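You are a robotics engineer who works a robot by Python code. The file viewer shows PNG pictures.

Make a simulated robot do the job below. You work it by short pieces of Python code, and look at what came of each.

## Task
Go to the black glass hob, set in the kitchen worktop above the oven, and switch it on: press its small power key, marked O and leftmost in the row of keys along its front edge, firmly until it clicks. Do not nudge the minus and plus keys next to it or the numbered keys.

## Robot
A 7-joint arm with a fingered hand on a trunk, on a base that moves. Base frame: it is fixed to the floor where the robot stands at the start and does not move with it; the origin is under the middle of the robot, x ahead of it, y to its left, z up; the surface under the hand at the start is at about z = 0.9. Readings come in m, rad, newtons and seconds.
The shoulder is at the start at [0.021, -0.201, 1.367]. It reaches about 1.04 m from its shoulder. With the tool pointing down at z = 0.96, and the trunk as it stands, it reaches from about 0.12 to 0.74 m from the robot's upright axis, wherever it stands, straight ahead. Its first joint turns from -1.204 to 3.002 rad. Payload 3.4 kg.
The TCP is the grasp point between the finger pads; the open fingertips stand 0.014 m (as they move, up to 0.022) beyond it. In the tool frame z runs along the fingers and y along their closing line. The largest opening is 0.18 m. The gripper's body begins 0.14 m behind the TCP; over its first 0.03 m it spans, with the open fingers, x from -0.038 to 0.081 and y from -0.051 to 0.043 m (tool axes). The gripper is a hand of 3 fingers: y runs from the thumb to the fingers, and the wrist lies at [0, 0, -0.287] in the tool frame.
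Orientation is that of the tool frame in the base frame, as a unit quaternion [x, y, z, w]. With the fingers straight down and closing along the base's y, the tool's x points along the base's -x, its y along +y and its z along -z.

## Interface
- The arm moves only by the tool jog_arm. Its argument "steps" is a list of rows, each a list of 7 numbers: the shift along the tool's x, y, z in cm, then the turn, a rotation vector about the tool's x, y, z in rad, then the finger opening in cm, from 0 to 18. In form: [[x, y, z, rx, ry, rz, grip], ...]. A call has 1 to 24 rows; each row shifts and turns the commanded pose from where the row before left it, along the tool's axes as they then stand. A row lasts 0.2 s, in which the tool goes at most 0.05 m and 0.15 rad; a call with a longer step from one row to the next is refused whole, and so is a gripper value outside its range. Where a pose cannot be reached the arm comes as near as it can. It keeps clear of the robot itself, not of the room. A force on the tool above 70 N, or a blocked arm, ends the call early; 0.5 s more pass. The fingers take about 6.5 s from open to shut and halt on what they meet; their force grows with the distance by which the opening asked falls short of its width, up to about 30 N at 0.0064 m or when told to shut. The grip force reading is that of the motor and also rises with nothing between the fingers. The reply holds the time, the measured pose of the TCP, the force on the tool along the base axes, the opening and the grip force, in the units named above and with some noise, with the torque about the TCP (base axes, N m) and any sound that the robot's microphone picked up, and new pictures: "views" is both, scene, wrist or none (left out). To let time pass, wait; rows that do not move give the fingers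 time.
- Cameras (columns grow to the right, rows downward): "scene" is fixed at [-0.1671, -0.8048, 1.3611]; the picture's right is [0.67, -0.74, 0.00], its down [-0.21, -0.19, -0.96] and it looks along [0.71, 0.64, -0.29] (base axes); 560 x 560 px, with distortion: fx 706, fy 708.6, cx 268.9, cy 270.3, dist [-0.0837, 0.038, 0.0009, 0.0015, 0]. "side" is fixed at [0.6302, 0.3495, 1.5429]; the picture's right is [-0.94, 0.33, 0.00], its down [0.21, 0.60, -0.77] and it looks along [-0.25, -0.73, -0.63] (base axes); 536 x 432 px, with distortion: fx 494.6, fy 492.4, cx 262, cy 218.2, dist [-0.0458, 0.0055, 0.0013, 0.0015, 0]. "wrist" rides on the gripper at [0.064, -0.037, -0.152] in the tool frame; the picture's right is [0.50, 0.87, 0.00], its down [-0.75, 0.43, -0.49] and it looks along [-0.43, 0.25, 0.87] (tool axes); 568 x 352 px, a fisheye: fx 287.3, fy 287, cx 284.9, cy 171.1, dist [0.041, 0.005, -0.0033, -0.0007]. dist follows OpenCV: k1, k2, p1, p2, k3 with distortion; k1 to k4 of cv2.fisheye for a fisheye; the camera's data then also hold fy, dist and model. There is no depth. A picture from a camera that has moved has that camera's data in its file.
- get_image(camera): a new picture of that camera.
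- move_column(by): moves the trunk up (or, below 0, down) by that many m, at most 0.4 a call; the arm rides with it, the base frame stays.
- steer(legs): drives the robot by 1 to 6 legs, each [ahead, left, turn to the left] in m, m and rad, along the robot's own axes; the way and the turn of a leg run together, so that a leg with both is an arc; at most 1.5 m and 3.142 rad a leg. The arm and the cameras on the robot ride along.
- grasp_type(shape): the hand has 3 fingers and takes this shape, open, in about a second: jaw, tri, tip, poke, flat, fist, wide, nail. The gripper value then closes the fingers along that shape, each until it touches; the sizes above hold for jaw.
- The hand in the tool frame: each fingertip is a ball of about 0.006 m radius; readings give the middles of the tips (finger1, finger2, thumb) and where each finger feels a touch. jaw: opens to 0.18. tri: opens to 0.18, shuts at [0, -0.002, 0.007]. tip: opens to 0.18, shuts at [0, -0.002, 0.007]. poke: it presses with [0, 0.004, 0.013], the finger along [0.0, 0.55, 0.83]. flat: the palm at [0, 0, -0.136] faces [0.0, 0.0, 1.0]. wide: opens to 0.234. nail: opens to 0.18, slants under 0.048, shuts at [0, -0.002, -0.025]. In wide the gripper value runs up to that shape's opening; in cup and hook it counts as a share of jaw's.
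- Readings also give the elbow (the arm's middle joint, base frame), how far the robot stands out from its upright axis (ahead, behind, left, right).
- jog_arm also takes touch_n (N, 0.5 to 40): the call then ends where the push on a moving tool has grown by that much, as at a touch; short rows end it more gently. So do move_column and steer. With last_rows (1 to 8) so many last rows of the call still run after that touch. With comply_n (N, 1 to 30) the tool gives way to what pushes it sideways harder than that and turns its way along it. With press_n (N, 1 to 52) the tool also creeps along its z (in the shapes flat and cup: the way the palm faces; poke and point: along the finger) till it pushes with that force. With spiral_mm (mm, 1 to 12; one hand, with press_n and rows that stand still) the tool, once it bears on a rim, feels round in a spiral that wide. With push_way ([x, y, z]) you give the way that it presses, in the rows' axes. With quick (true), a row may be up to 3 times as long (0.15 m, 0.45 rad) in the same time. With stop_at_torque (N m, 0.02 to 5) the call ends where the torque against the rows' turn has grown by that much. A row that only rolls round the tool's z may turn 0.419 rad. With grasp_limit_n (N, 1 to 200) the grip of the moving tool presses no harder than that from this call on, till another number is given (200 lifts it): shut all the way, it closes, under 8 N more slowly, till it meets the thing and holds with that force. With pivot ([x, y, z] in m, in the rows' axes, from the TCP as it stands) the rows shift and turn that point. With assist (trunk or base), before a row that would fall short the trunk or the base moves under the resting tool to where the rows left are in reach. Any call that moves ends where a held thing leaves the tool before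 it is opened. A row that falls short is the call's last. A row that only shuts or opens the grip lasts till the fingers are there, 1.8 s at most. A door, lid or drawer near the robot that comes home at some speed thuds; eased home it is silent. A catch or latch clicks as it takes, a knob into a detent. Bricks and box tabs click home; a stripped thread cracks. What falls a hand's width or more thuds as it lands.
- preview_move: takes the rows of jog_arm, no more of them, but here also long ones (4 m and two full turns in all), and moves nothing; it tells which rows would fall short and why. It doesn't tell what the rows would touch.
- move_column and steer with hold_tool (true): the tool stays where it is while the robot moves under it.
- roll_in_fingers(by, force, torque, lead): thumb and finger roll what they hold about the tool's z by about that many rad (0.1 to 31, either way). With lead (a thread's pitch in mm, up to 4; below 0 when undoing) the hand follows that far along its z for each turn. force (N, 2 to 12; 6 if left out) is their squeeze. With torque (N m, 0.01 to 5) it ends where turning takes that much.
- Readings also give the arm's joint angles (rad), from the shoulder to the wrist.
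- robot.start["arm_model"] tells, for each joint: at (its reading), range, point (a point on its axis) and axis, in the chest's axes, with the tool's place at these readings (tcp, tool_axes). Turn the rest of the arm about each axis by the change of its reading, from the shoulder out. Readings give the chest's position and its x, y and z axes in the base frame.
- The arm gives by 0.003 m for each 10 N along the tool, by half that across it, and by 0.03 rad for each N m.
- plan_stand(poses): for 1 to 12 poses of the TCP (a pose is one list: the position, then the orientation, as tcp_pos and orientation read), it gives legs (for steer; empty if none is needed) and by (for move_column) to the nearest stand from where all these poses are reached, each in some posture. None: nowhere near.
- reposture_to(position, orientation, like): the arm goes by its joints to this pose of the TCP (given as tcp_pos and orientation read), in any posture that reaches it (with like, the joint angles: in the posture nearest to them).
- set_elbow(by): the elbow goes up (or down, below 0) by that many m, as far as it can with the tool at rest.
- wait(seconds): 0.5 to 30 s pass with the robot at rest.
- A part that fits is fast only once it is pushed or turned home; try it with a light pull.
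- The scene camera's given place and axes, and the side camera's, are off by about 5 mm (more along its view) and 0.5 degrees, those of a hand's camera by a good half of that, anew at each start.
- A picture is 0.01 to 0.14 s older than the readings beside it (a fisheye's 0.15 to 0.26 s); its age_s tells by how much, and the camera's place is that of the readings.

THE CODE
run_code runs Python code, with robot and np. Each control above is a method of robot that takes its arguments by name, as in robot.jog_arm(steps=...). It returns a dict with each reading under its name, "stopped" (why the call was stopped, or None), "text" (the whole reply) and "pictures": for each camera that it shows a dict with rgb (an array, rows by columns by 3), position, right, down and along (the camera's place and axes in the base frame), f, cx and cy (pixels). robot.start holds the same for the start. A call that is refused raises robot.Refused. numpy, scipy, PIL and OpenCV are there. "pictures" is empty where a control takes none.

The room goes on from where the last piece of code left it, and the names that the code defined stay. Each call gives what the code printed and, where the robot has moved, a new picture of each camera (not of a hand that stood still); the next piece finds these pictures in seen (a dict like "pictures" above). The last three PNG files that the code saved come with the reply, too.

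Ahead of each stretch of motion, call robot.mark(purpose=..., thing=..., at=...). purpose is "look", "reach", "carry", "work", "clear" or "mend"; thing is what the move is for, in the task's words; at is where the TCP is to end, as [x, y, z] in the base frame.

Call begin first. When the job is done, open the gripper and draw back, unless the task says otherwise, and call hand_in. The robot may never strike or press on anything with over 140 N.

Request:
begin()

```text
The code runs in /workdir/runs/start0.
clock: 0.0
tcp_pos: [0.32, -0.5603, 1.1505]
orientation: [0.0, 1.0, 0.0, 0.0]
force: [0.0, -0.2, 0.3]
torque: [0.02, -0.01, 0.05]
finger_gap: 0.1802
grasp_force: 0.0
shape: jaw
fingertips: [[0.0833, 0.0483, 0.0069], [-0.0832, 0.0479, 0.0067], [-0.0007, -0.0958, 0.0075]]
joint angles: [1.176, 1.854, -1.038, 2.164, 1.738, -1.637, -1.229]
elbow: [-0.0482, -0.5771, 1.4134]
trunk travel left (down, up): [-0.473, 0.07]
robot x, y, heading: [0.0006, -0.0003, 0.0]
stands out: [0.412, 0.278, 0.246, 0.664]
chest position: [0.0019, -0.009, 1.3668]
chest axes: [[1.0, 0.0, -0.0034], [0.0, 1.0, 0.0064], [0.0034, -0.0064, 1.0]]
at 0 s; pictures: scene, wrist, side
```

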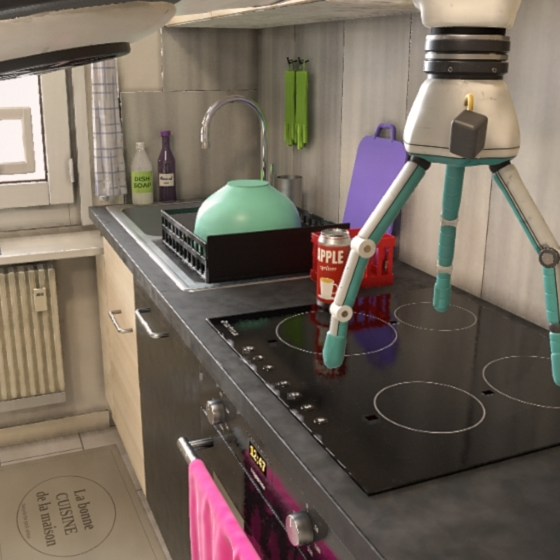

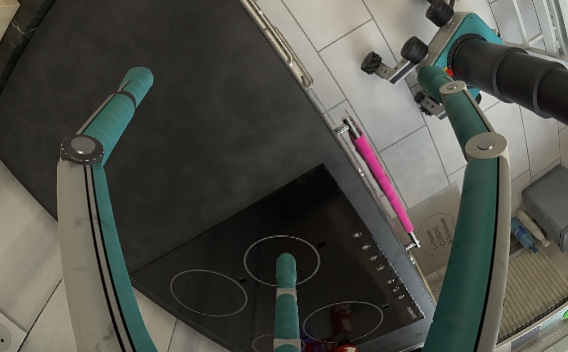

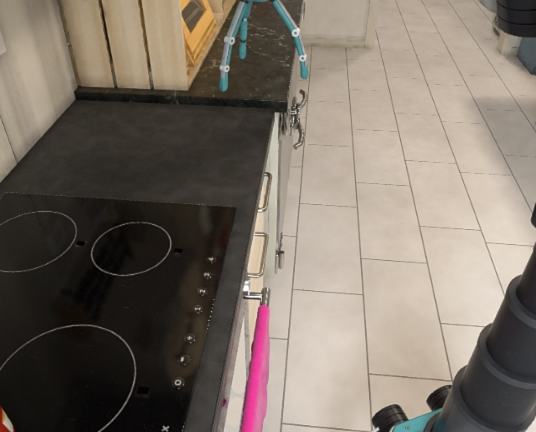

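```python
import cv2
from PIL import Image
S=robot.start
print({k:v for k,v in S.items() if k not in('pictures','text')})
for n,p in S['pictures'].items():
    print(n,{k:v for k,v in p.items() if k!='rgb'})
def crop(p,box,sc,name):
    im=Image.fromarray(p['rgb'] if isinstance(p,dict) else p).crop(box)
    im=im.resize((int(im.width*sc),int(im.height*sc)),Image.LANCZOS); im.save(name)
P=S['pictures']
crop(P['side'],(140,230,260,432),5,'a.png')
crop(P['scene'],(195,295,385,505),5,'b.png')
crop(P['wrist'],(320,200,450,340),7,'c.png')
```

```text
{'stopped': None, 'clock': 0.0, 'tcp_pos': [0.32, -0.5603, 1.1505], 'orientation': [0.0, 1.0, 0.0, 0.0], 'force': [0.0, -0.2, 0.3], 'torque': [0.02, -0.01, 0.05], 'finger_gap': 0.1802, 'grasp_force': 0.0, 'shape': 'jaw', 'fingertips': [[0.0833, 0.0483, 0.0069], [-0.0832, 0.0479, 0.0067], [-0.0007, -0.0958, 0.0075]], 'joint angles': [1.176, 1.854, -1.038, 2.164, 1.738, -1.637, -1.229], 'elbow': [-0.0482, -0.5771, 1.4134], 'trunk travel left (down, up)': [-0.473, 0.07], 'robot x, y, heading': [0.0006, -0.0003, 0.0], 'stands out': [0.412, 0.278, 0.246, 0.664], 'chest position': [0.0019, -0.009, 1.3668], 'chest axes': [[1.0, 0.0, -0.0034], [0.0, 1.0, 0.0064], [0.0034, -0.0064, 1.0]], 'arm_model': {'at': [1.17722, 1.85424, -1.03812, 2.16368, 1.73852, -1.63694, -1.22801], 'range': [[-1.15192, 2.96706], [-0.40143, 2.56563], [-2.56563, 2.56563], [0.03491, 2.51327], [-2.86234, 2.86234], [-2.00713, 2.00713], [-3.00197, 3.00197]], 'point': [[0.0189, -0.1173, 0.0013], [0.0189, -0.1923, 0.0018], [-0.0109, -0.303, 0.0149], [-0.0498, -0.5691, 0.0503], [0.0673, -0.5607, 0.0634], [0.3165, -0.5418, 0.0799], [0.3167, -0.5425, 0.0249]], 'axis': [[0.0, -1.0, 0.0064], [-0.3828, -0.0059, -0.9238], [-0.2584, -0.9594, 0.1131], [-0.1207, 0.1483, 0.9816],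 [0.9393, 0.337, 0.0646], [0.3369, -0.9415, 0.0136], [0.0032, -0.0133, -0.9999]], 'slides': [False, False, False, False, False, False, False], 'tcp': [0.3175, -0.5456, -0.2073], 'tool_axes': [[-1.0, -0.0009, -0.0032], [-0.0008, 0.9999, -0.0133], [0.0032, -0.0133, -0.9999]]}}
scene {'position': array([-0.1671, -0.8048,  1.3611]), 'right': array([ 0.6675, -0.7446,  0.    ]), 'down': array([-0.2129, -0.1908, -0.9583]), 'along': array([ 0.7135,  0.6396, -0.2859]), 'f': 706.0, 'cx': 268.9, 'cy': 270.3, 'fy': 708.6, 'dist': array([-0.0837,  0.038 ,  0.0009,  0.0015,  0.    ]), 'model': 'radial', 'age_s': 0.038}
wrist {'position': array([ 0.2559, -0.5972,  1.3038]), 'right': array([-5.005e-01,  8.658e-01, -1.000e-04]), 'down': array([0.7534, 0.4357, 0.4925]), 'along': array([ 0.4265,  0.2463, -0.8703]), 'f': 287.3, 'cx': 284.9, 'cy': 171.1, 'fy': 287.0, 'dist': array([ 0.041 ,  0.005 , -0.0033, -0.0007]), 'model': 'fisheye', 'age_s': 0.217}
side {'position': array([0.6302, 0.3495, 1.5429]), 'right': array([-0.9449,  0.3273,  0.    ]), 'down': array([ 0.2076,  0.5994, -0.7731]), 'along': array([-0.253 , -0.7305, -0.6343]), 'f': 494.6, 'cx': 262.0, 'cy': 218.2, 'fy': 492.4, 'dist': array([-0.0458,  0.0055,  0.0013,  0.0015,  0.    ]), 'model': 'radial', 'age_s': 0.02}
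at 0 s; pictures: a.png, b.png, c.png
```

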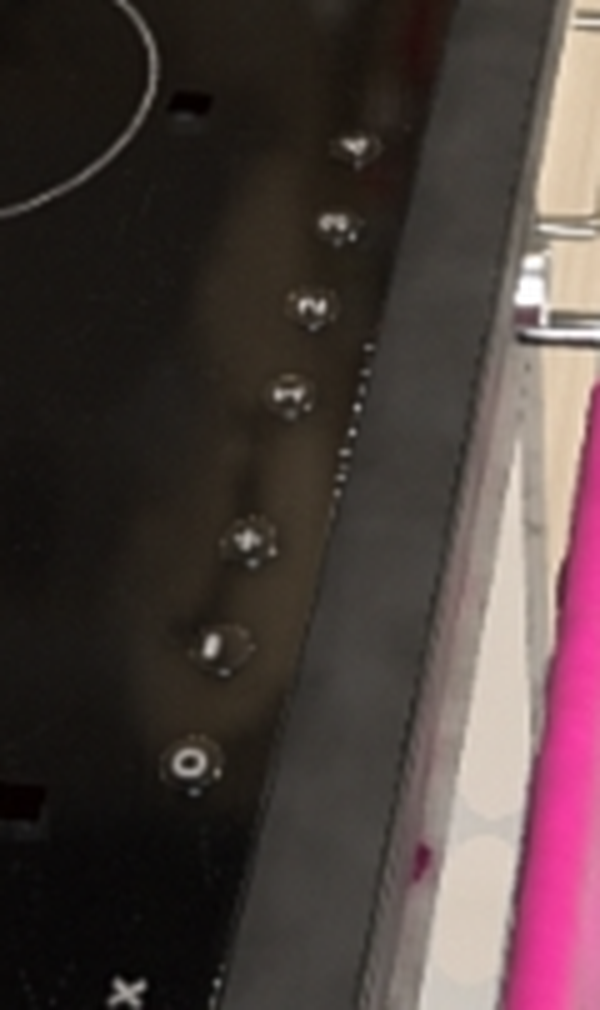

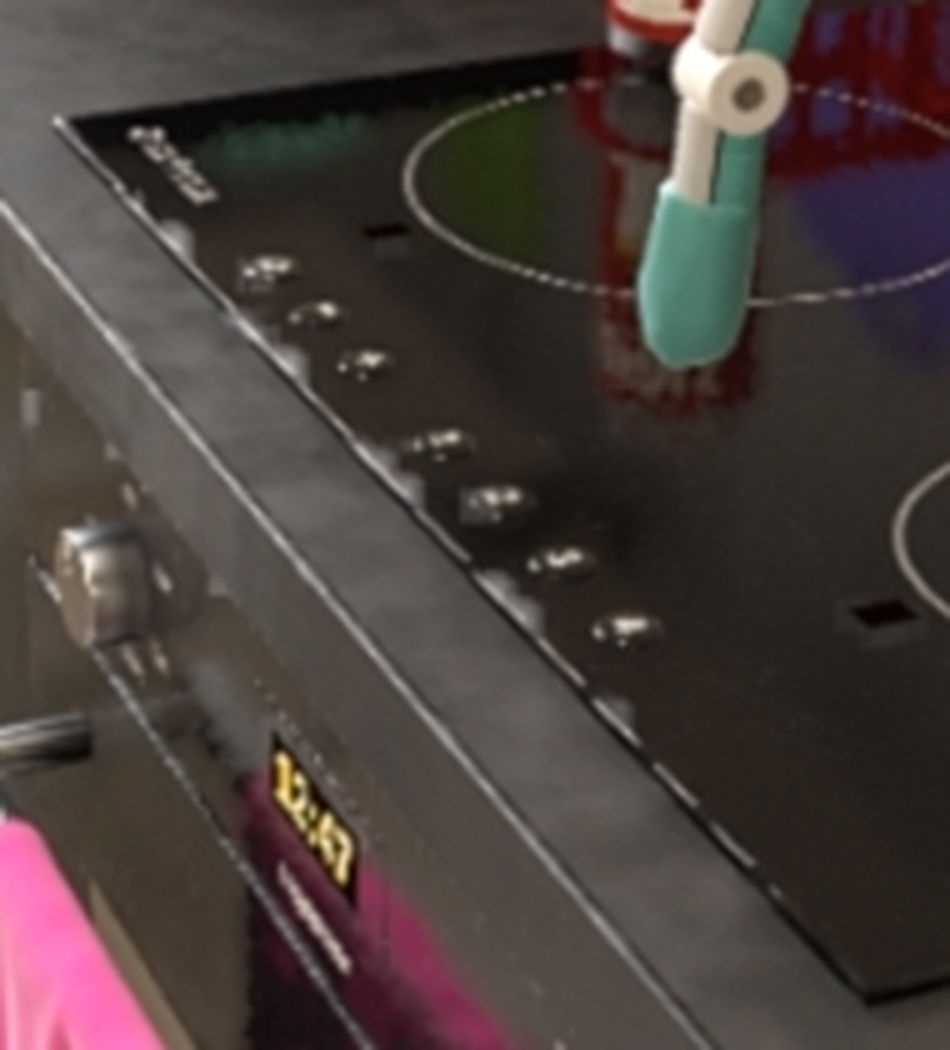

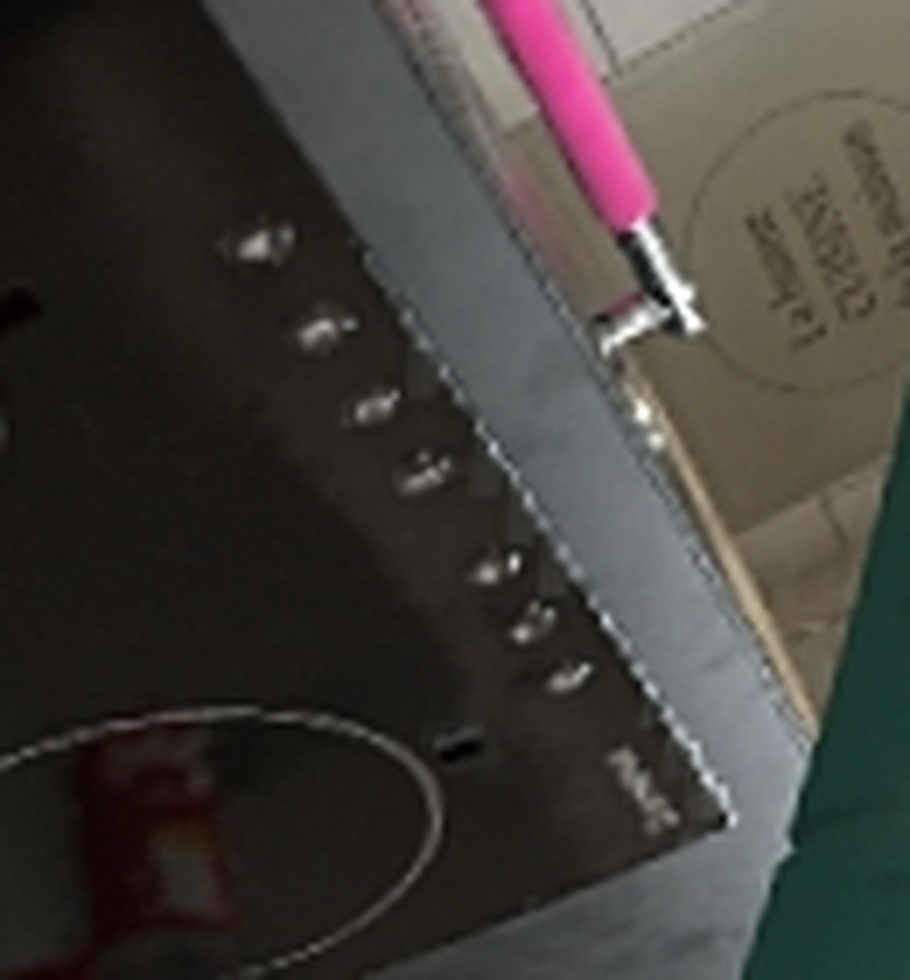

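```python
from scipy.spatial.transform import Rotation as Rot, Slerp
def KK(p): return np.array([[p['f'],0,p['cx']],[0,p.get('fy',p['f']),p['cy']],[0,0,1.]])
def RC(p): return np.array([p['right'],p['down'],p['along']],float).T
def ray(p,uv):
    a=np.array([[uv]],float)
    if p['model']=='fisheye': n=cv2.fisheye.undistortPoints(a,KK(p),np.array(p['dist'],float))[0,0]
    else: n=cv2.undistortPoints(a,KK(p),np.array(p['dist'],float))[0,0]
    d=RC(p)@np.array([n[0],n[1],1]); return np.array(p['position'],float),d/np.linalg.norm(d)
def proj(p,X):
    c=(np.atleast_2d(X)-np.array(p['position']))@RC(p)
    if p['model']=='fisheye': u,_=cv2.fisheye.projectPoints(c.reshape(-1,1,3),np.zeros(3),np.zeros(3),KK(p),np.array(p['dist'],float))
    else: u,_=cv2.projectPoints(c.reshape(-1,1,3),np.zeros(3),np.zeros(3),KK(p),np.array(p['dist'],float))
    return u.reshape(-1,2)
def tri(rs):
    A=np.zeros((3,3));b=np.zeros(3)
    for o,d in rs:
        M=np.eye(3)-np.outer(d,d);A+=M;b+=M@o
    X=np.linalg.solve(A,b)
    return X,[np.linalg.norm(np.cross(X-o,d)) for o,d in rs]
def onz(p,uv,z):
    o,d=ray(p,uv); return o+d*(z-o[2])/d[2]
def un(pts,box,sc): return [(box[0]+x/sc-.5,box[1]+y/sc-.5) for x,y in pts]
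sd=un([(191,763),(222,648),(249,541),(290,396),(313,307),(336,226),(356,148)],(140,230),5)
sc=un([(270,268),(316,314),(367,361),(440,441),(498,498),(561,560),(627,628)],(195,295),5)
wr=un([(567,677),(532,625),(495,568),(424,473),(375,405),(322,330),(259,243)],(320,200),7)
np.set_printoptions(precision=4,suppress=True)
keys=[]
for n,a,b,c in zip('O-+1234',sd,sc,wr):
    X,e=tri([ray(P['side'],a),ray(P['scene'],b),ray(P['wrist'],c)])
    keys.append(X)
    print(n,X,np.array(e),tri([ray(P['side'],a),ray(P['scene'],b)])[0],tri([ray(P['side'],a),ray(P['wrist'],c)])[0])
keys=np.array(keys);print(np.linalg.norm(np.diff(keys,axis=0),axis=1))
print('can',onz(P['scene'],(333,305),0.9))
```

```text
O [ 0.6128 -0.0647  0.9081] [0.003  0.0031 0.0007] [ 0.6128 -0.0643  0.9086] [ 0.6138 -0.0662  0.9083]
- [ 0.5958 -0.1006  0.9078] [0.0031 0.0028 0.0006] [ 0.596  -0.1003  0.9083] [ 0.5967 -0.1019  0.9081]
+ [ 0.5789 -0.1366  0.9079] [0.0034 0.0021 0.0015] [ 0.5797 -0.1365  0.9083] [ 0.5795 -0.1376  0.9081]
1 [ 0.5532 -0.1904  0.9071] [0.0033 0.0034 0.0012] [ 0.5534 -0.1896  0.908 ] [ 0.5541 -0.1922  0.907 ]
2 [ 0.5364 -0.2264  0.9072] [0.0034 0.0032 0.0008] [ 0.5367 -0.2258  0.9078] [ 0.5373 -0.2279  0.9075]
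3 [ 0.5196 -0.262   0.9069] [0.003  0.0025 0.0006] [ 0.52   -0.2619  0.9071] [ 0.5204 -0.2631  0.9075]
4 [ 0.5025 -0.2988  0.9063] [0.0033 0.0028 0.0007] [ 0.5029 -0.2985  0.9066] [ 0.5033 -0.3001  0.9068]
[0.0397 0.0398 0.0597 0.0396 0.0394 0.0406]
can [ 0.8909 -0.0254  0.9   ]
at 0 s; pictures: none, as the robot has not moved
```

```python
KEY=keys[0].copy()
robot.mark(purpose="reach",thing="power key O of the hob",at=[float(KEY[0]),float(KEY[1]),float(KEY[2]+0.06)])
r=robot.grasp_type(shape='poke')
print(r['text'])
```

```text
clock: 1.6
tcp_pos: [0.3195, -0.5602, 1.1501]
orientation: [0.0, 1.0, 0.0, 0.0]
force: [0.5, 0.2, -1.1]
torque: [0.01, 0.02, -0.01]
finger_gap: 0.0002
grasp_force: 0.2
shape: poke
fingertips: [[0.0114, 0.007, -0.0404], [-0.0137, 0.0076, -0.0461], [0.0002, 0.0069, 0.0061]]
joint angles: [1.176, 1.855, -1.038, 2.164, 1.74, -1.635, -1.229]
elbow: [-0.0482, -0.5771, 1.4134]
trunk travel left (down, up): [-0.473, 0.07]
robot x, y, heading: [0.0006, -0.0003, 0.0]
stands out: [0.405, 0.278, 0.246, 0.659]
chest position: [0.0019, -0.009, 1.3668]
chest axes: [[1.0, 0.0, -0.0034], [0.0, 1.0, 0.0064], [0.0034, -0.0064, 1.0]]
at 2 s; pictures: scene, wrist, side
```

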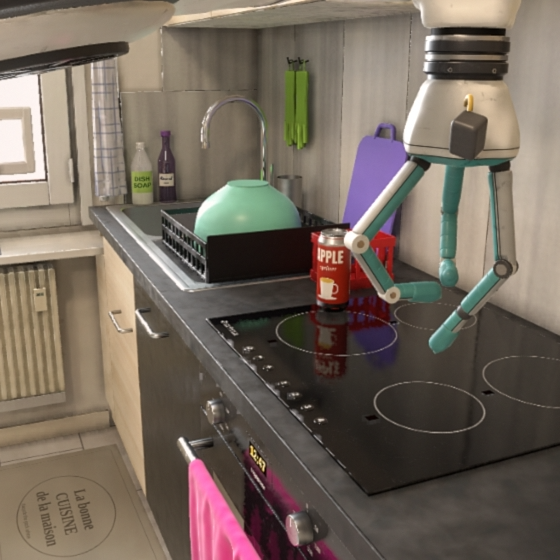

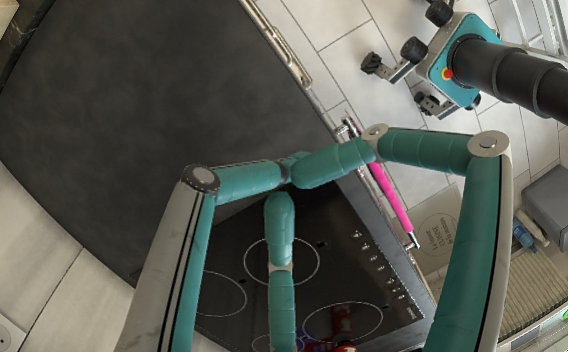

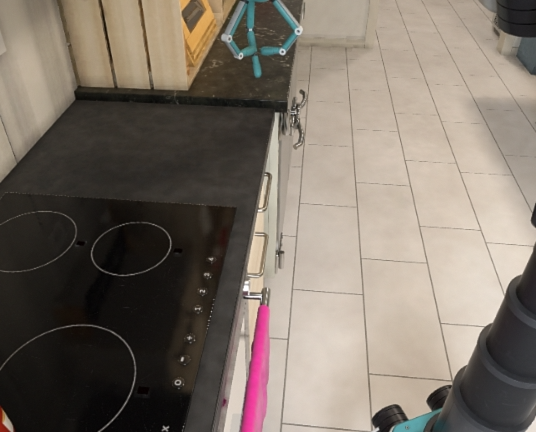

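```python
TIP=np.array(r['fingertips'][2]); RAD=0.006
R0=Rot.from_quat([0,1,0,0]).as_matrix()
cmd=np.array([0.32,-0.5603,1.1503])
def rows_for(pts,start,grip=0):
    out=[];p=np.array(start)
    for q in pts:
        out.append([*map(float,R0.T@(q-p)*100),0,0,0,grip]);p=q
    return out
hover=KEY+np.array([0,0,RAD+0.03])-R0@TIP
c1=cmd+(hover-cmd)*np.array([.4,.4,.2]); c2=hover+np.array([-0.01,-0.017,0.11])
t=np.linspace(0,1,400)[:,None]
B=(1-t)**3*cmd+3*(1-t)**2*t*c1+3*(1-t)*t**2*c2+t**3*hover
s=np.r_[0,np.cumsum(np.linalg.norm(np.diff(B,axis=0),axis=1))]
w=np.array([.25,.55,.85]+[1]*10+[.85,.65,.45,.28,.12]); ss=np.cumsum(w)/w.sum()*s[-1]
pts=np.array([np.interp(ss,s,B[:,i]) for i in range(3)]).T
rows=rows_for(pts,cmd)
print(hover,max(np.linalg.norm(np.array(rows)[:,:3],axis=1)))
pv=robot.preview_move(steps=rows);print(pv['text'])
start_pics=dict(seen)
```

```text
[ 0.613  -0.0716  0.9502] 4.448450795177601
every row is in reach
fingertips at the last pose, as now bent (base frame): [[0.599, -0.063, 0.991], [0.624, -0.063, 0.997], [0.611, -0.063, 0.944]]
at 2 s; pictures: scene, wrist, side
```

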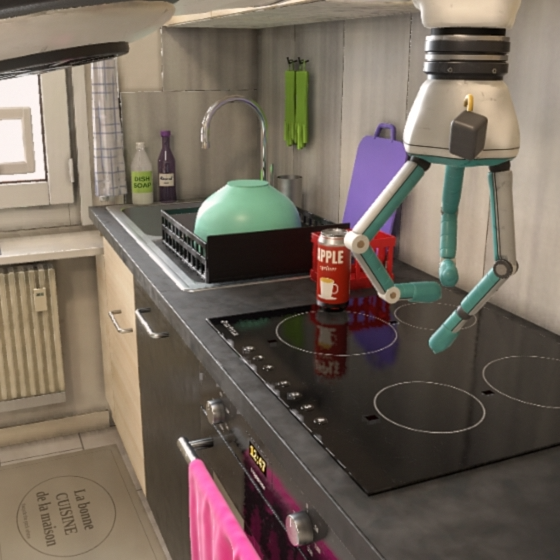

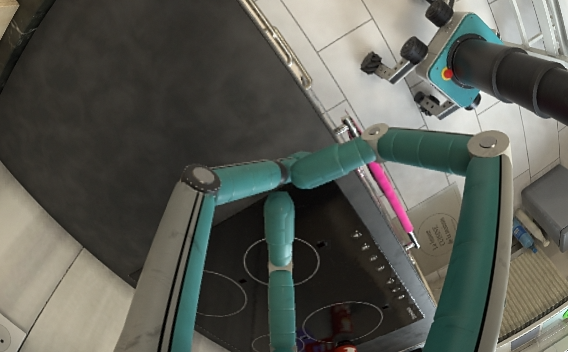

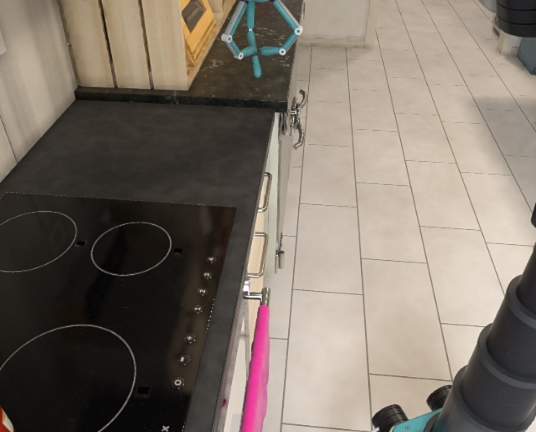

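```python
robot.mark(purpose="reach",thing="power key O of the hob",at=[float(v) for v in hover])
r=robot.jog_arm(steps=rows)
cmd=hover.copy()
print(r['text'])
```

```text
clock: 6.5
tcp_pos: [0.61, -0.0704, 0.9521]
orientation: [0.0, 1.0, 0.0, 0.0]
force: [0.8, -0.1, 1.4]
torque: [0.0, -0.03, 0.01]
finger_gap: 0.0002
grasp_force: 0.0
shape: poke
fingertips: [[0.0144, 0.0081, -0.0463], [-0.0139, 0.0079, -0.046], [-0.0004, -0.0001, 0.0075]]
joint angles: [1.159, 0.436, -1.312, 1.583, 1.194, -1.646, -0.489]
elbow: [0.3534, -0.3335, 1.2267]
joints allow a turn about the tool's z of: [3.665, -2.443]
trunk travel left (down, up): [-0.473, 0.07]
robot x, y, heading: [0.0006, -0.0003, 0.0]
stands out: [0.697, 0.277, 0.246, 0.417]
chest position: [0.005, -0.0043, 1.3662]
chest axes: [[1.0, 0.0, -0.0059], [0.0, 1.0, 0.0032], [0.0059, -0.0032, 1.0]]
at 6 s; pictures: scene, wrist, side
```

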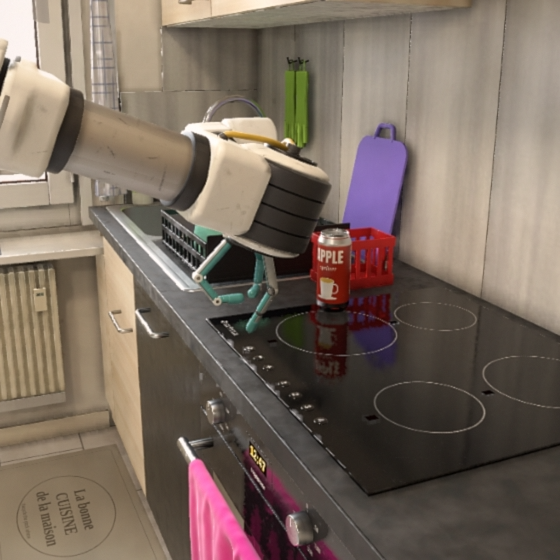

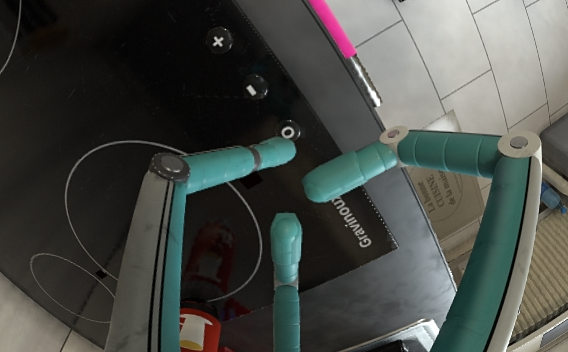

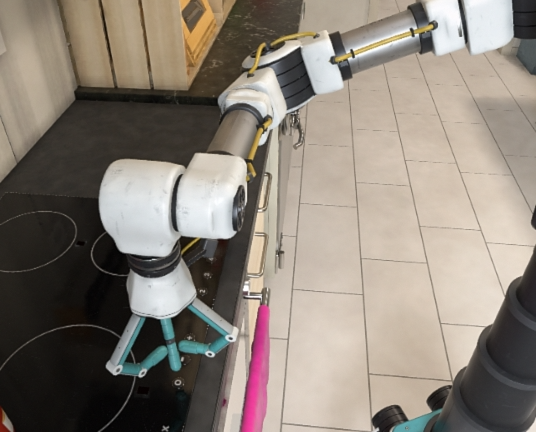

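```python
H=dict(seen)
TIP=np.array(r['fingertips'][2])
tipw=np.array(r['tcp_pos'])+Rot.from_quat(r['orientation']).as_matrix()@TIP
print(tipw)
for n in H: print(n,proj(H[n],tipw),proj(H[n],KEY),H[n]['position'],H[n]['along'])
crop(H['wrist'],(200,15,330,185),6,'a.png')
crop(H['side'],(150,335,210,405),12,'b.png')
crop(H['scene'],(220,300,290,375),12,'c.png')
```

```text
[ 0.6104 -0.0705  0.9446]
scene [[251.766  328.2131]] [[250.3862 347.7664]] [-0.1671 -0.8048  1.3611] [ 0.7135  0.6396 -0.2859]
wrist [[284.3933 148.1873]] [[289.5921 133.5718]] [ 0.5462 -0.1073  1.1048] [ 0.4245  0.2456 -0.8714]
side [[177.5583 364.7394]] [[179.5488 383.0346]] [0.6302 0.3495 1.5429] [-0.253  -0.7305 -0.6343]
at 6 s; pictures: a.png, b.png, c.png
```

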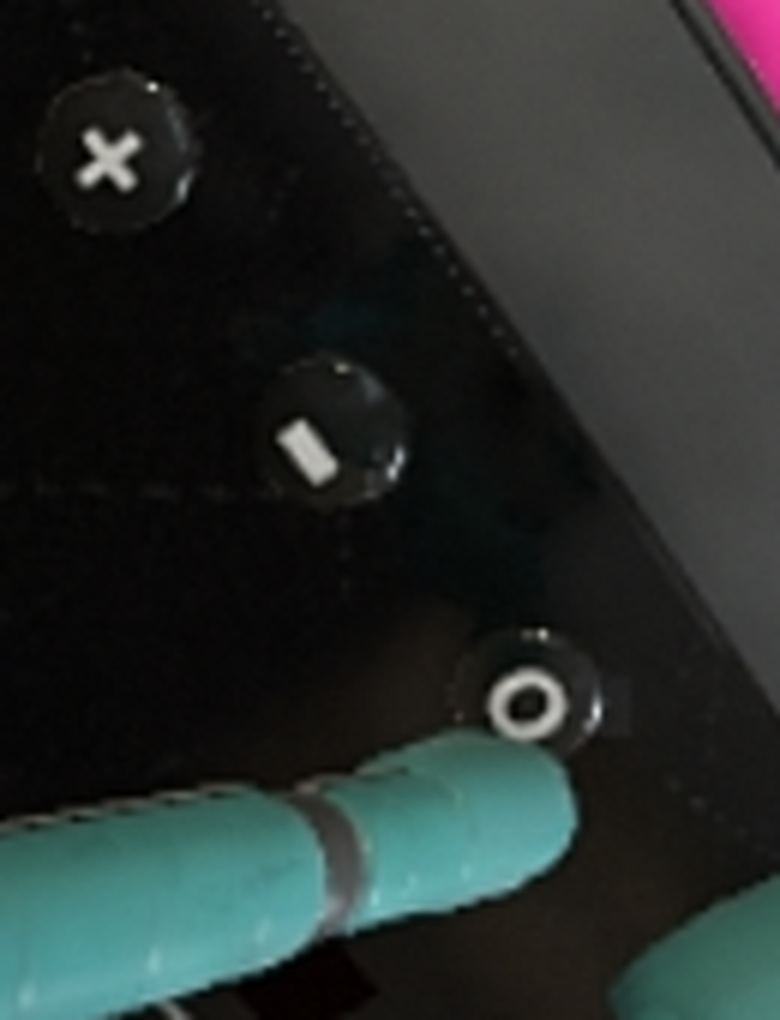

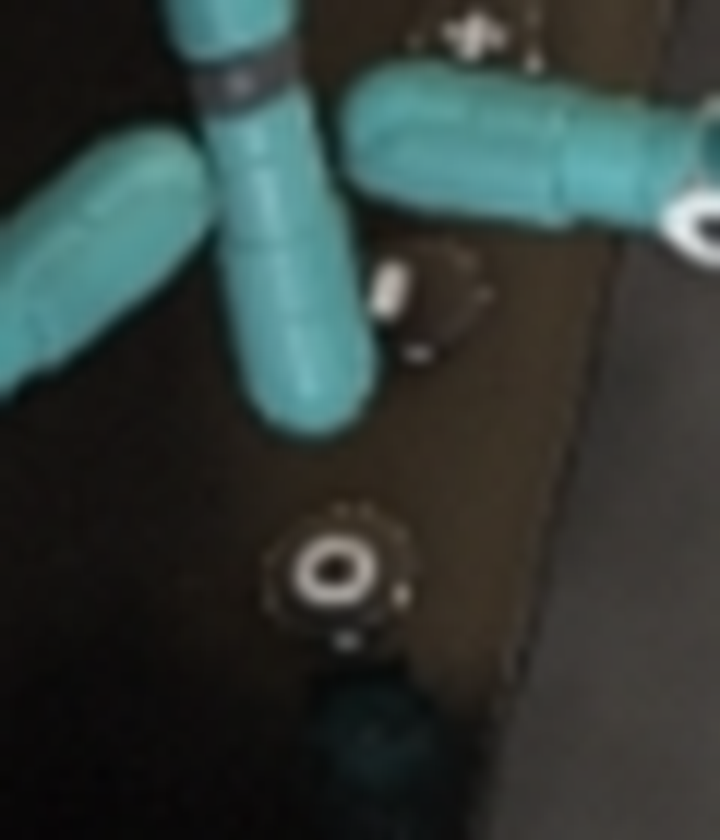

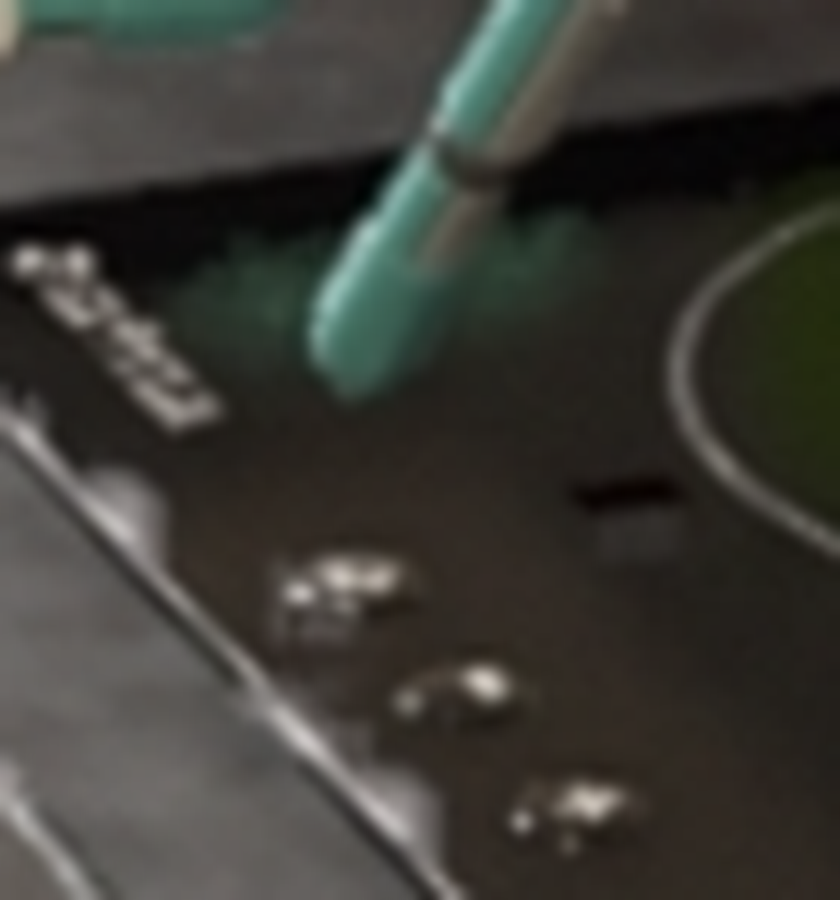

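```python
def rs(w,s,c): return [ray(H['wrist'],un([w],(200,15),6)[0]),ray(H['side'],un([s],(150,335),12)[0]),ray(H['scene'],un([c],(220,300),12)[0])]
rk=rs((527,702),(337,572),(356,578)); rt=rs((518,812),(307,385),(360,348))
for idx in([0,1,2],[0,1],[1,2],[0,2]):
    k,e=tri([rk[i] for i in idx]);t_,e2=tri([rt[i] for i in idx]);print(idx,k,t_,k-t_,np.array(e),np.array(e2))
# rays shifted so that each passes through the read tip
sh=[]
for (o,d),(o2,d2) in zip(rk,rt):
    v=tipw-o2; sh.append((o+v-d2*(v@d2),d))
K2,e=tri(sh);print(K2,e,K2-tipw)
print(tri([rk[0],ray(P['wrist'],wr[0])]))
```

```text
[0, 1, 2] [ 0.6128 -0.0657  0.9085] [ 0.6119 -0.0679  0.9434] [ 0.0009  0.0022 -0.0348] [0.0014 0.0026 0.0027] [0.001  0.0027 0.0029]
[0, 1] [ 0.614  -0.0672  0.9068] [ 0.6131 -0.0692  0.9427] [ 0.0009  0.002  -0.0358] [0.0014 0.0014] [0.0014 0.0014]
[1, 2] [ 0.6135 -0.0645  0.909 ] [ 0.6123 -0.067   0.9438] [ 0.0011  0.0025 -0.0348] [0.0025 0.0025] [0.0027 0.0027]
[0, 2] [ 0.6106 -0.0662  0.9095] [ 0.6101 -0.0679  0.9437] [ 0.0005  0.0017 -0.0342] [0.0016 0.0016] [0.0016 0.0016]
[ 0.6114 -0.0683  0.9098] [np.float64(0.00042528977488653637), np.float64(0.0004208202773749544), np.float64(0.0004084829426638794)] [ 0.001   0.0022 -0.0348]
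(array([ 0.6118, -0.0671,  0.909 ]), [np.float64(0.0001845281158307552), np.float64(0.0001845281158306445)])
at 6 s; pictures: none, as the robot has not moved
```

```python
off=K2-tipw
end=np.array(r['tcp_pos'])+off+np.array([0,0,RAD-0.002])
robot.mark(purpose="work",thing="power key O of the hob",at=[float(v) for v in end])
dz=[.5,.5,.5,.5,.4,.3,.2,.15,.15,.15,.15,.15]
rows=[[float(-off[0]*100/3) if i<3 else 0,float(off[1]*100/3) if i<3 else 0,d,0,0,0,0] for i,d in enumerate(dz)]
r=robot.jog_arm(steps=rows,touch_n=8)
print(r['text'])
```

```text
clock: 9.7
tcp_pos: [0.6117, -0.0688, 0.9216]
orientation: [0.0, 1.0, 0.0, 0.0]
force: [0.4, -2.1, 3.0]
torque: [-0.01, -0.04, 0.0]
finger_gap: 0.0002
grasp_force: 0.1
shape: poke
fingertips: [[0.0144, 0.0081, -0.0463], [-0.0139, 0.0079, -0.046], [0.0002, -0.0005, 0.0085]]
touch: [-, -, [-0.0002, -0.0002, 0.0154]]
joint angles: [1.122, 0.417, -1.333, 1.534, 1.155, -1.599, -0.51]
elbow: [0.3515, -0.3261, 1.2163]
joints allow a turn about the tool's z of: [4.363, -2.443]
trunk travel left (down, up): [-0.472, 0.07]
robot x, y, heading: [0.0005, -0.0003, 0.0]
stands out: [0.699, 0.277, 0.246, 0.41]
chest position: [0.0053, -0.0045, 1.3656]
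chest axes: [[1.0, 0.0001, -0.0055], [0.0, 1.0, 0.0034], [0.0055, -0.0034, 1.0]]
heard: click
stopped in row 12: the force on the tool changed by as much as was asked; the commanded pose now lies on the row's line, as far along as the tool got
at 10 s; pictures: scene, wrist, side
```

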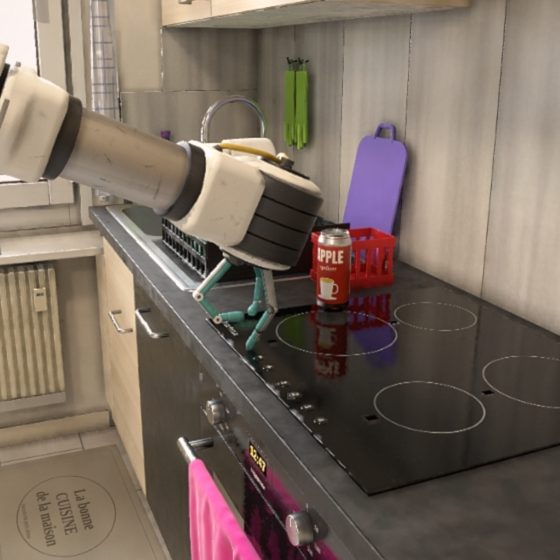

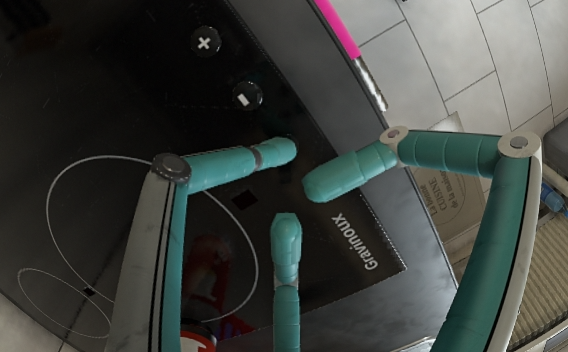

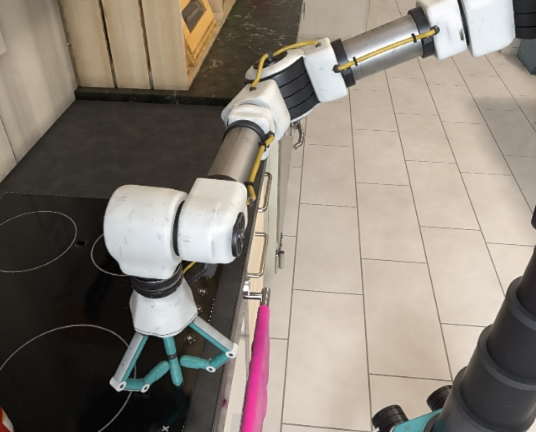

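```python
A=dict(seen)
crop(np.hstack([H['scene']['rgb'][290:500,195:420],A['scene']['rgb'][290:500,195:420]]),(0,0,450,210),3.5,'a.png')
crop(np.hstack([H['side']['rgb'][220:432,50:250],A['side']['rgb'][220:432,50:250]]),(0,0,400,212),3.5,'b.png')
crop(np.hstack([H['wrist']['rgb'][0:320,60:400],A['wrist']['rgb'][0:320,60:400]]),(0,0,680,320),2.3,'c.png')
```

```text
at 10 s; pictures: a.png, b.png, c.png
```

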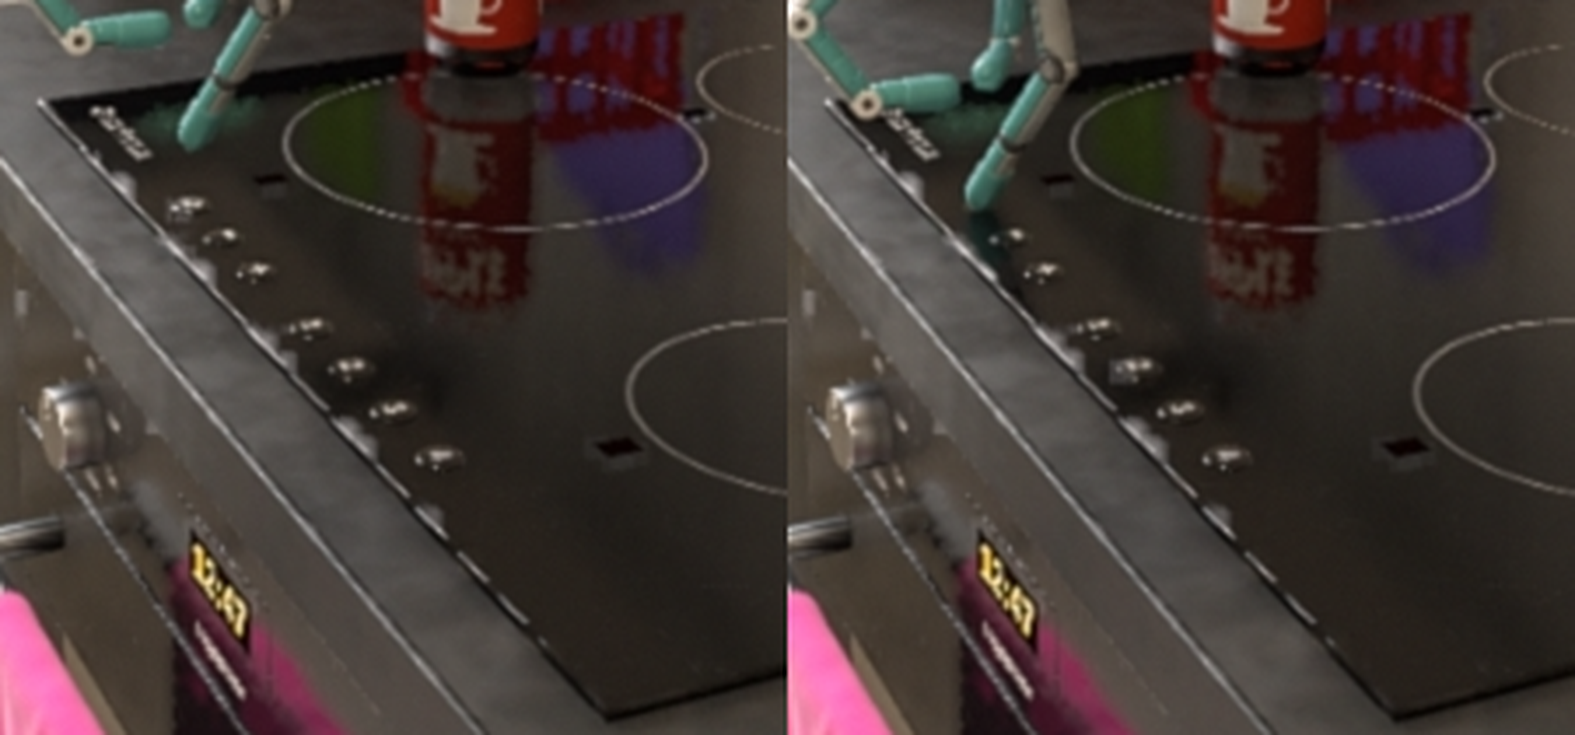

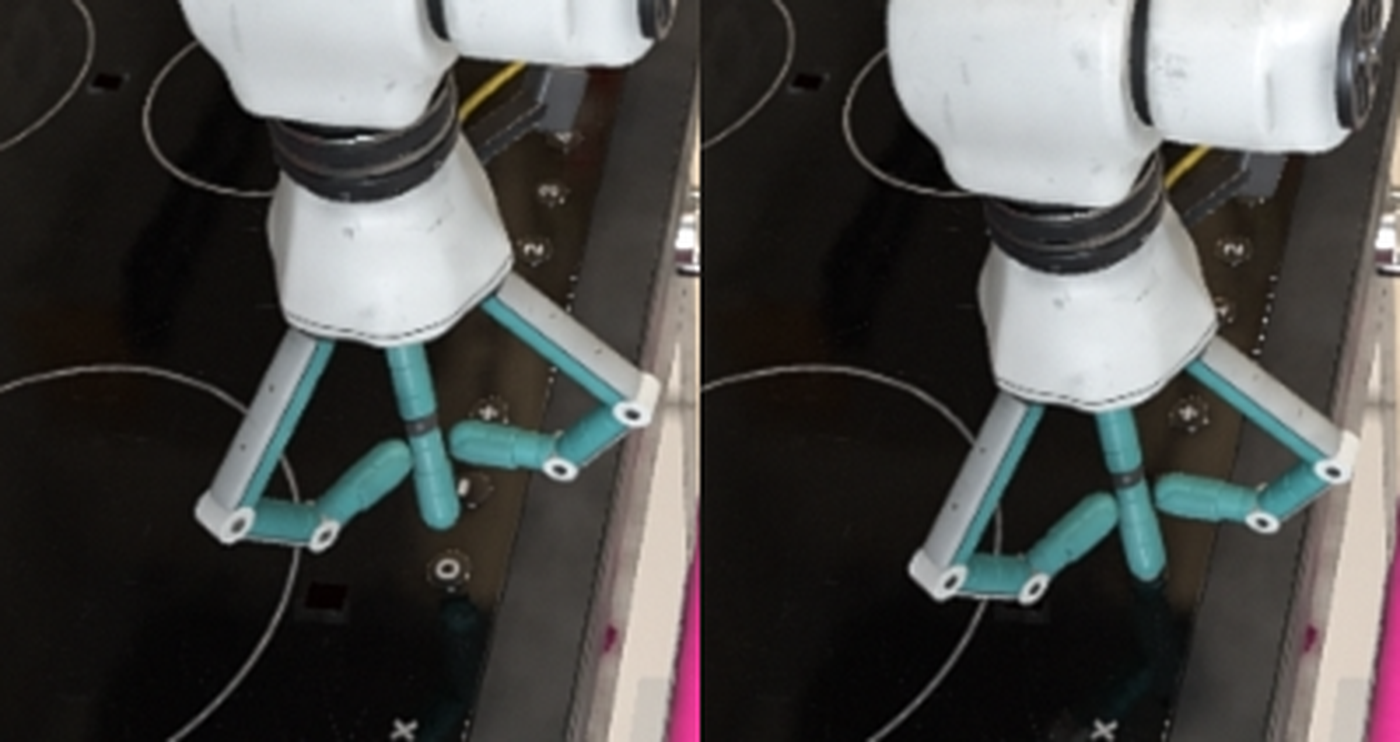

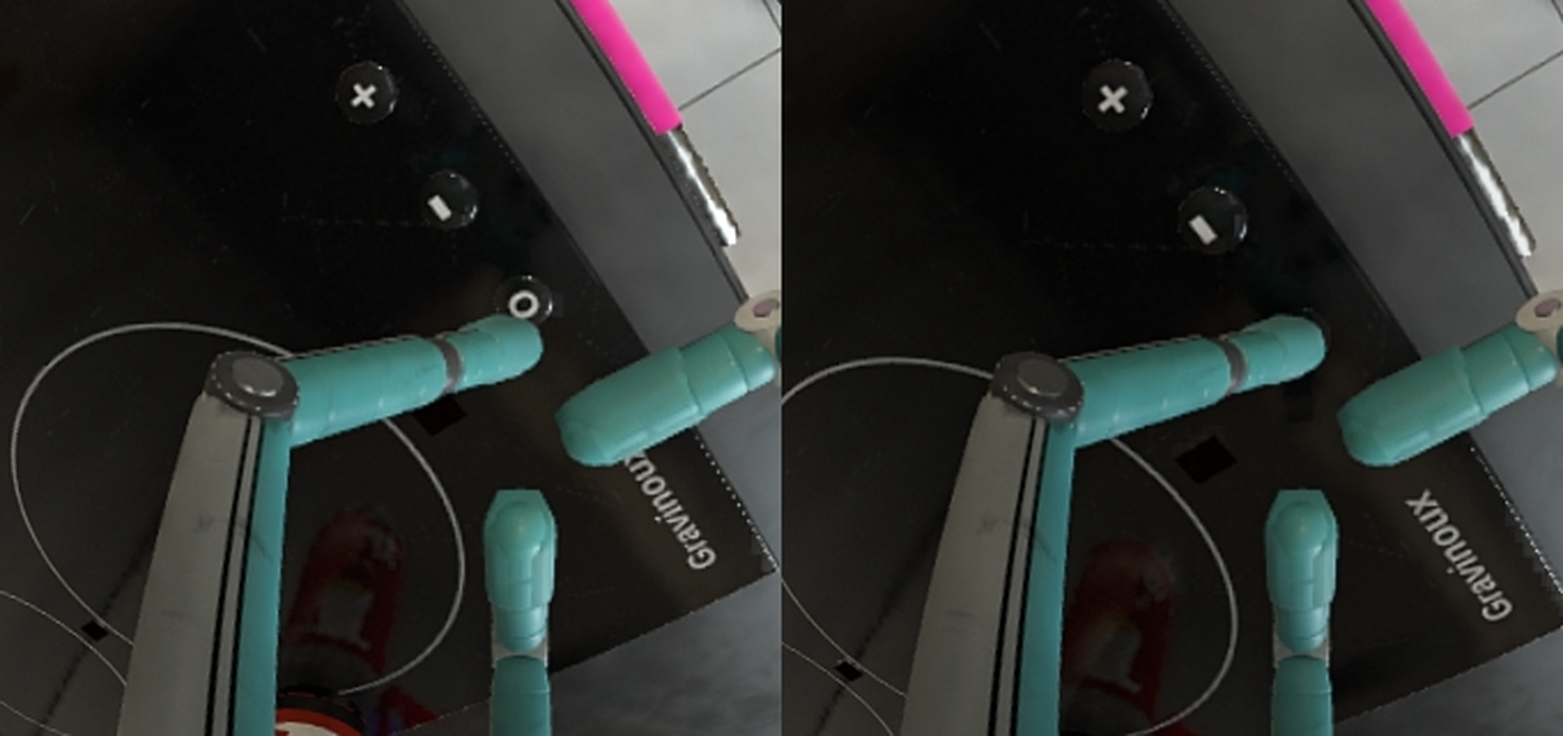

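```python
rows=[[0,0,-1,0,0,0,0],[0,0,-2.5,0,0,0,0],[.5,0,-3.5,0,0,0,0],[1.5,-.3,-3.5,0,0,0,18],[2.5,-.5,-3,0,0,0,18],[3,-.6,-2,0,0,0,18],[2,-.4,-1,0,0,0,18],[.8,-.2,-.3,0,0,0,18]]
end=np.array(r['tcp_pos'])+R0@np.array(rows)[:,:3].sum(0)/100
robot.mark(purpose="clear",thing="power key O of the hob",at=[float(v) for v in end])
r=robot.jog_arm(steps=rows)
print(r['text'])
E={n:robot.get_image(camera=n)['pictures'][n] for n in('scene','side','wrist')}
crop(np.hstack([P['scene']['rgb'][290:500,195:420],E['scene']['rgb'][290:500,195:420]]),(0,0,450,210),3.5,'a.png')
crop(np.hstack([P['side']['rgb'][220:432,50:250],E['side']['rgb'][220:432,50:250]]),(0,0,400,212),3.5,'b.png')
crop(E['wrist'],(120,20,380,260),4,'c.png')
```

```text
clock: 11.7
tcp_pos: [0.5096, -0.0865, 1.0876]
orientation: [0.0, 1.0, 0.001, 0.0]
force: [-0.2, 0.8, -0.5]
torque: [0.01, 0.0, -0.01]
finger_gap: 0.0002
grasp_force: 0.1
shape: poke
fingertips: [[0.0144, 0.0081, -0.0463], [-0.0139, 0.0079, -0.046], [0.0002, -0.0005, 0.0085]]
joint angles: [1.382, 0.642, -1.321, 2.049, 1.492, -1.761, -0.19]
elbow: [0.3448, -0.4051, 1.3135]
joints allow a turn about the tool's z of: [3.142, -2.793]
trunk travel left (down, up): [-0.472, 0.07]
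robot x, y, heading: [0.0006, -0.0003, 0.0]
stands out: [0.596, 0.277, 0.246, 0.486]
chest position: [0.0055, -0.0048, 1.3656]
chest axes: [[1.0, 0.0, -0.0056], [0.0, 1.0, 0.0036], [0.0056, -0.0036, 1.0]]
at 12 s; pictures: scene, wrist, side, a.png, b.png, c.png
```

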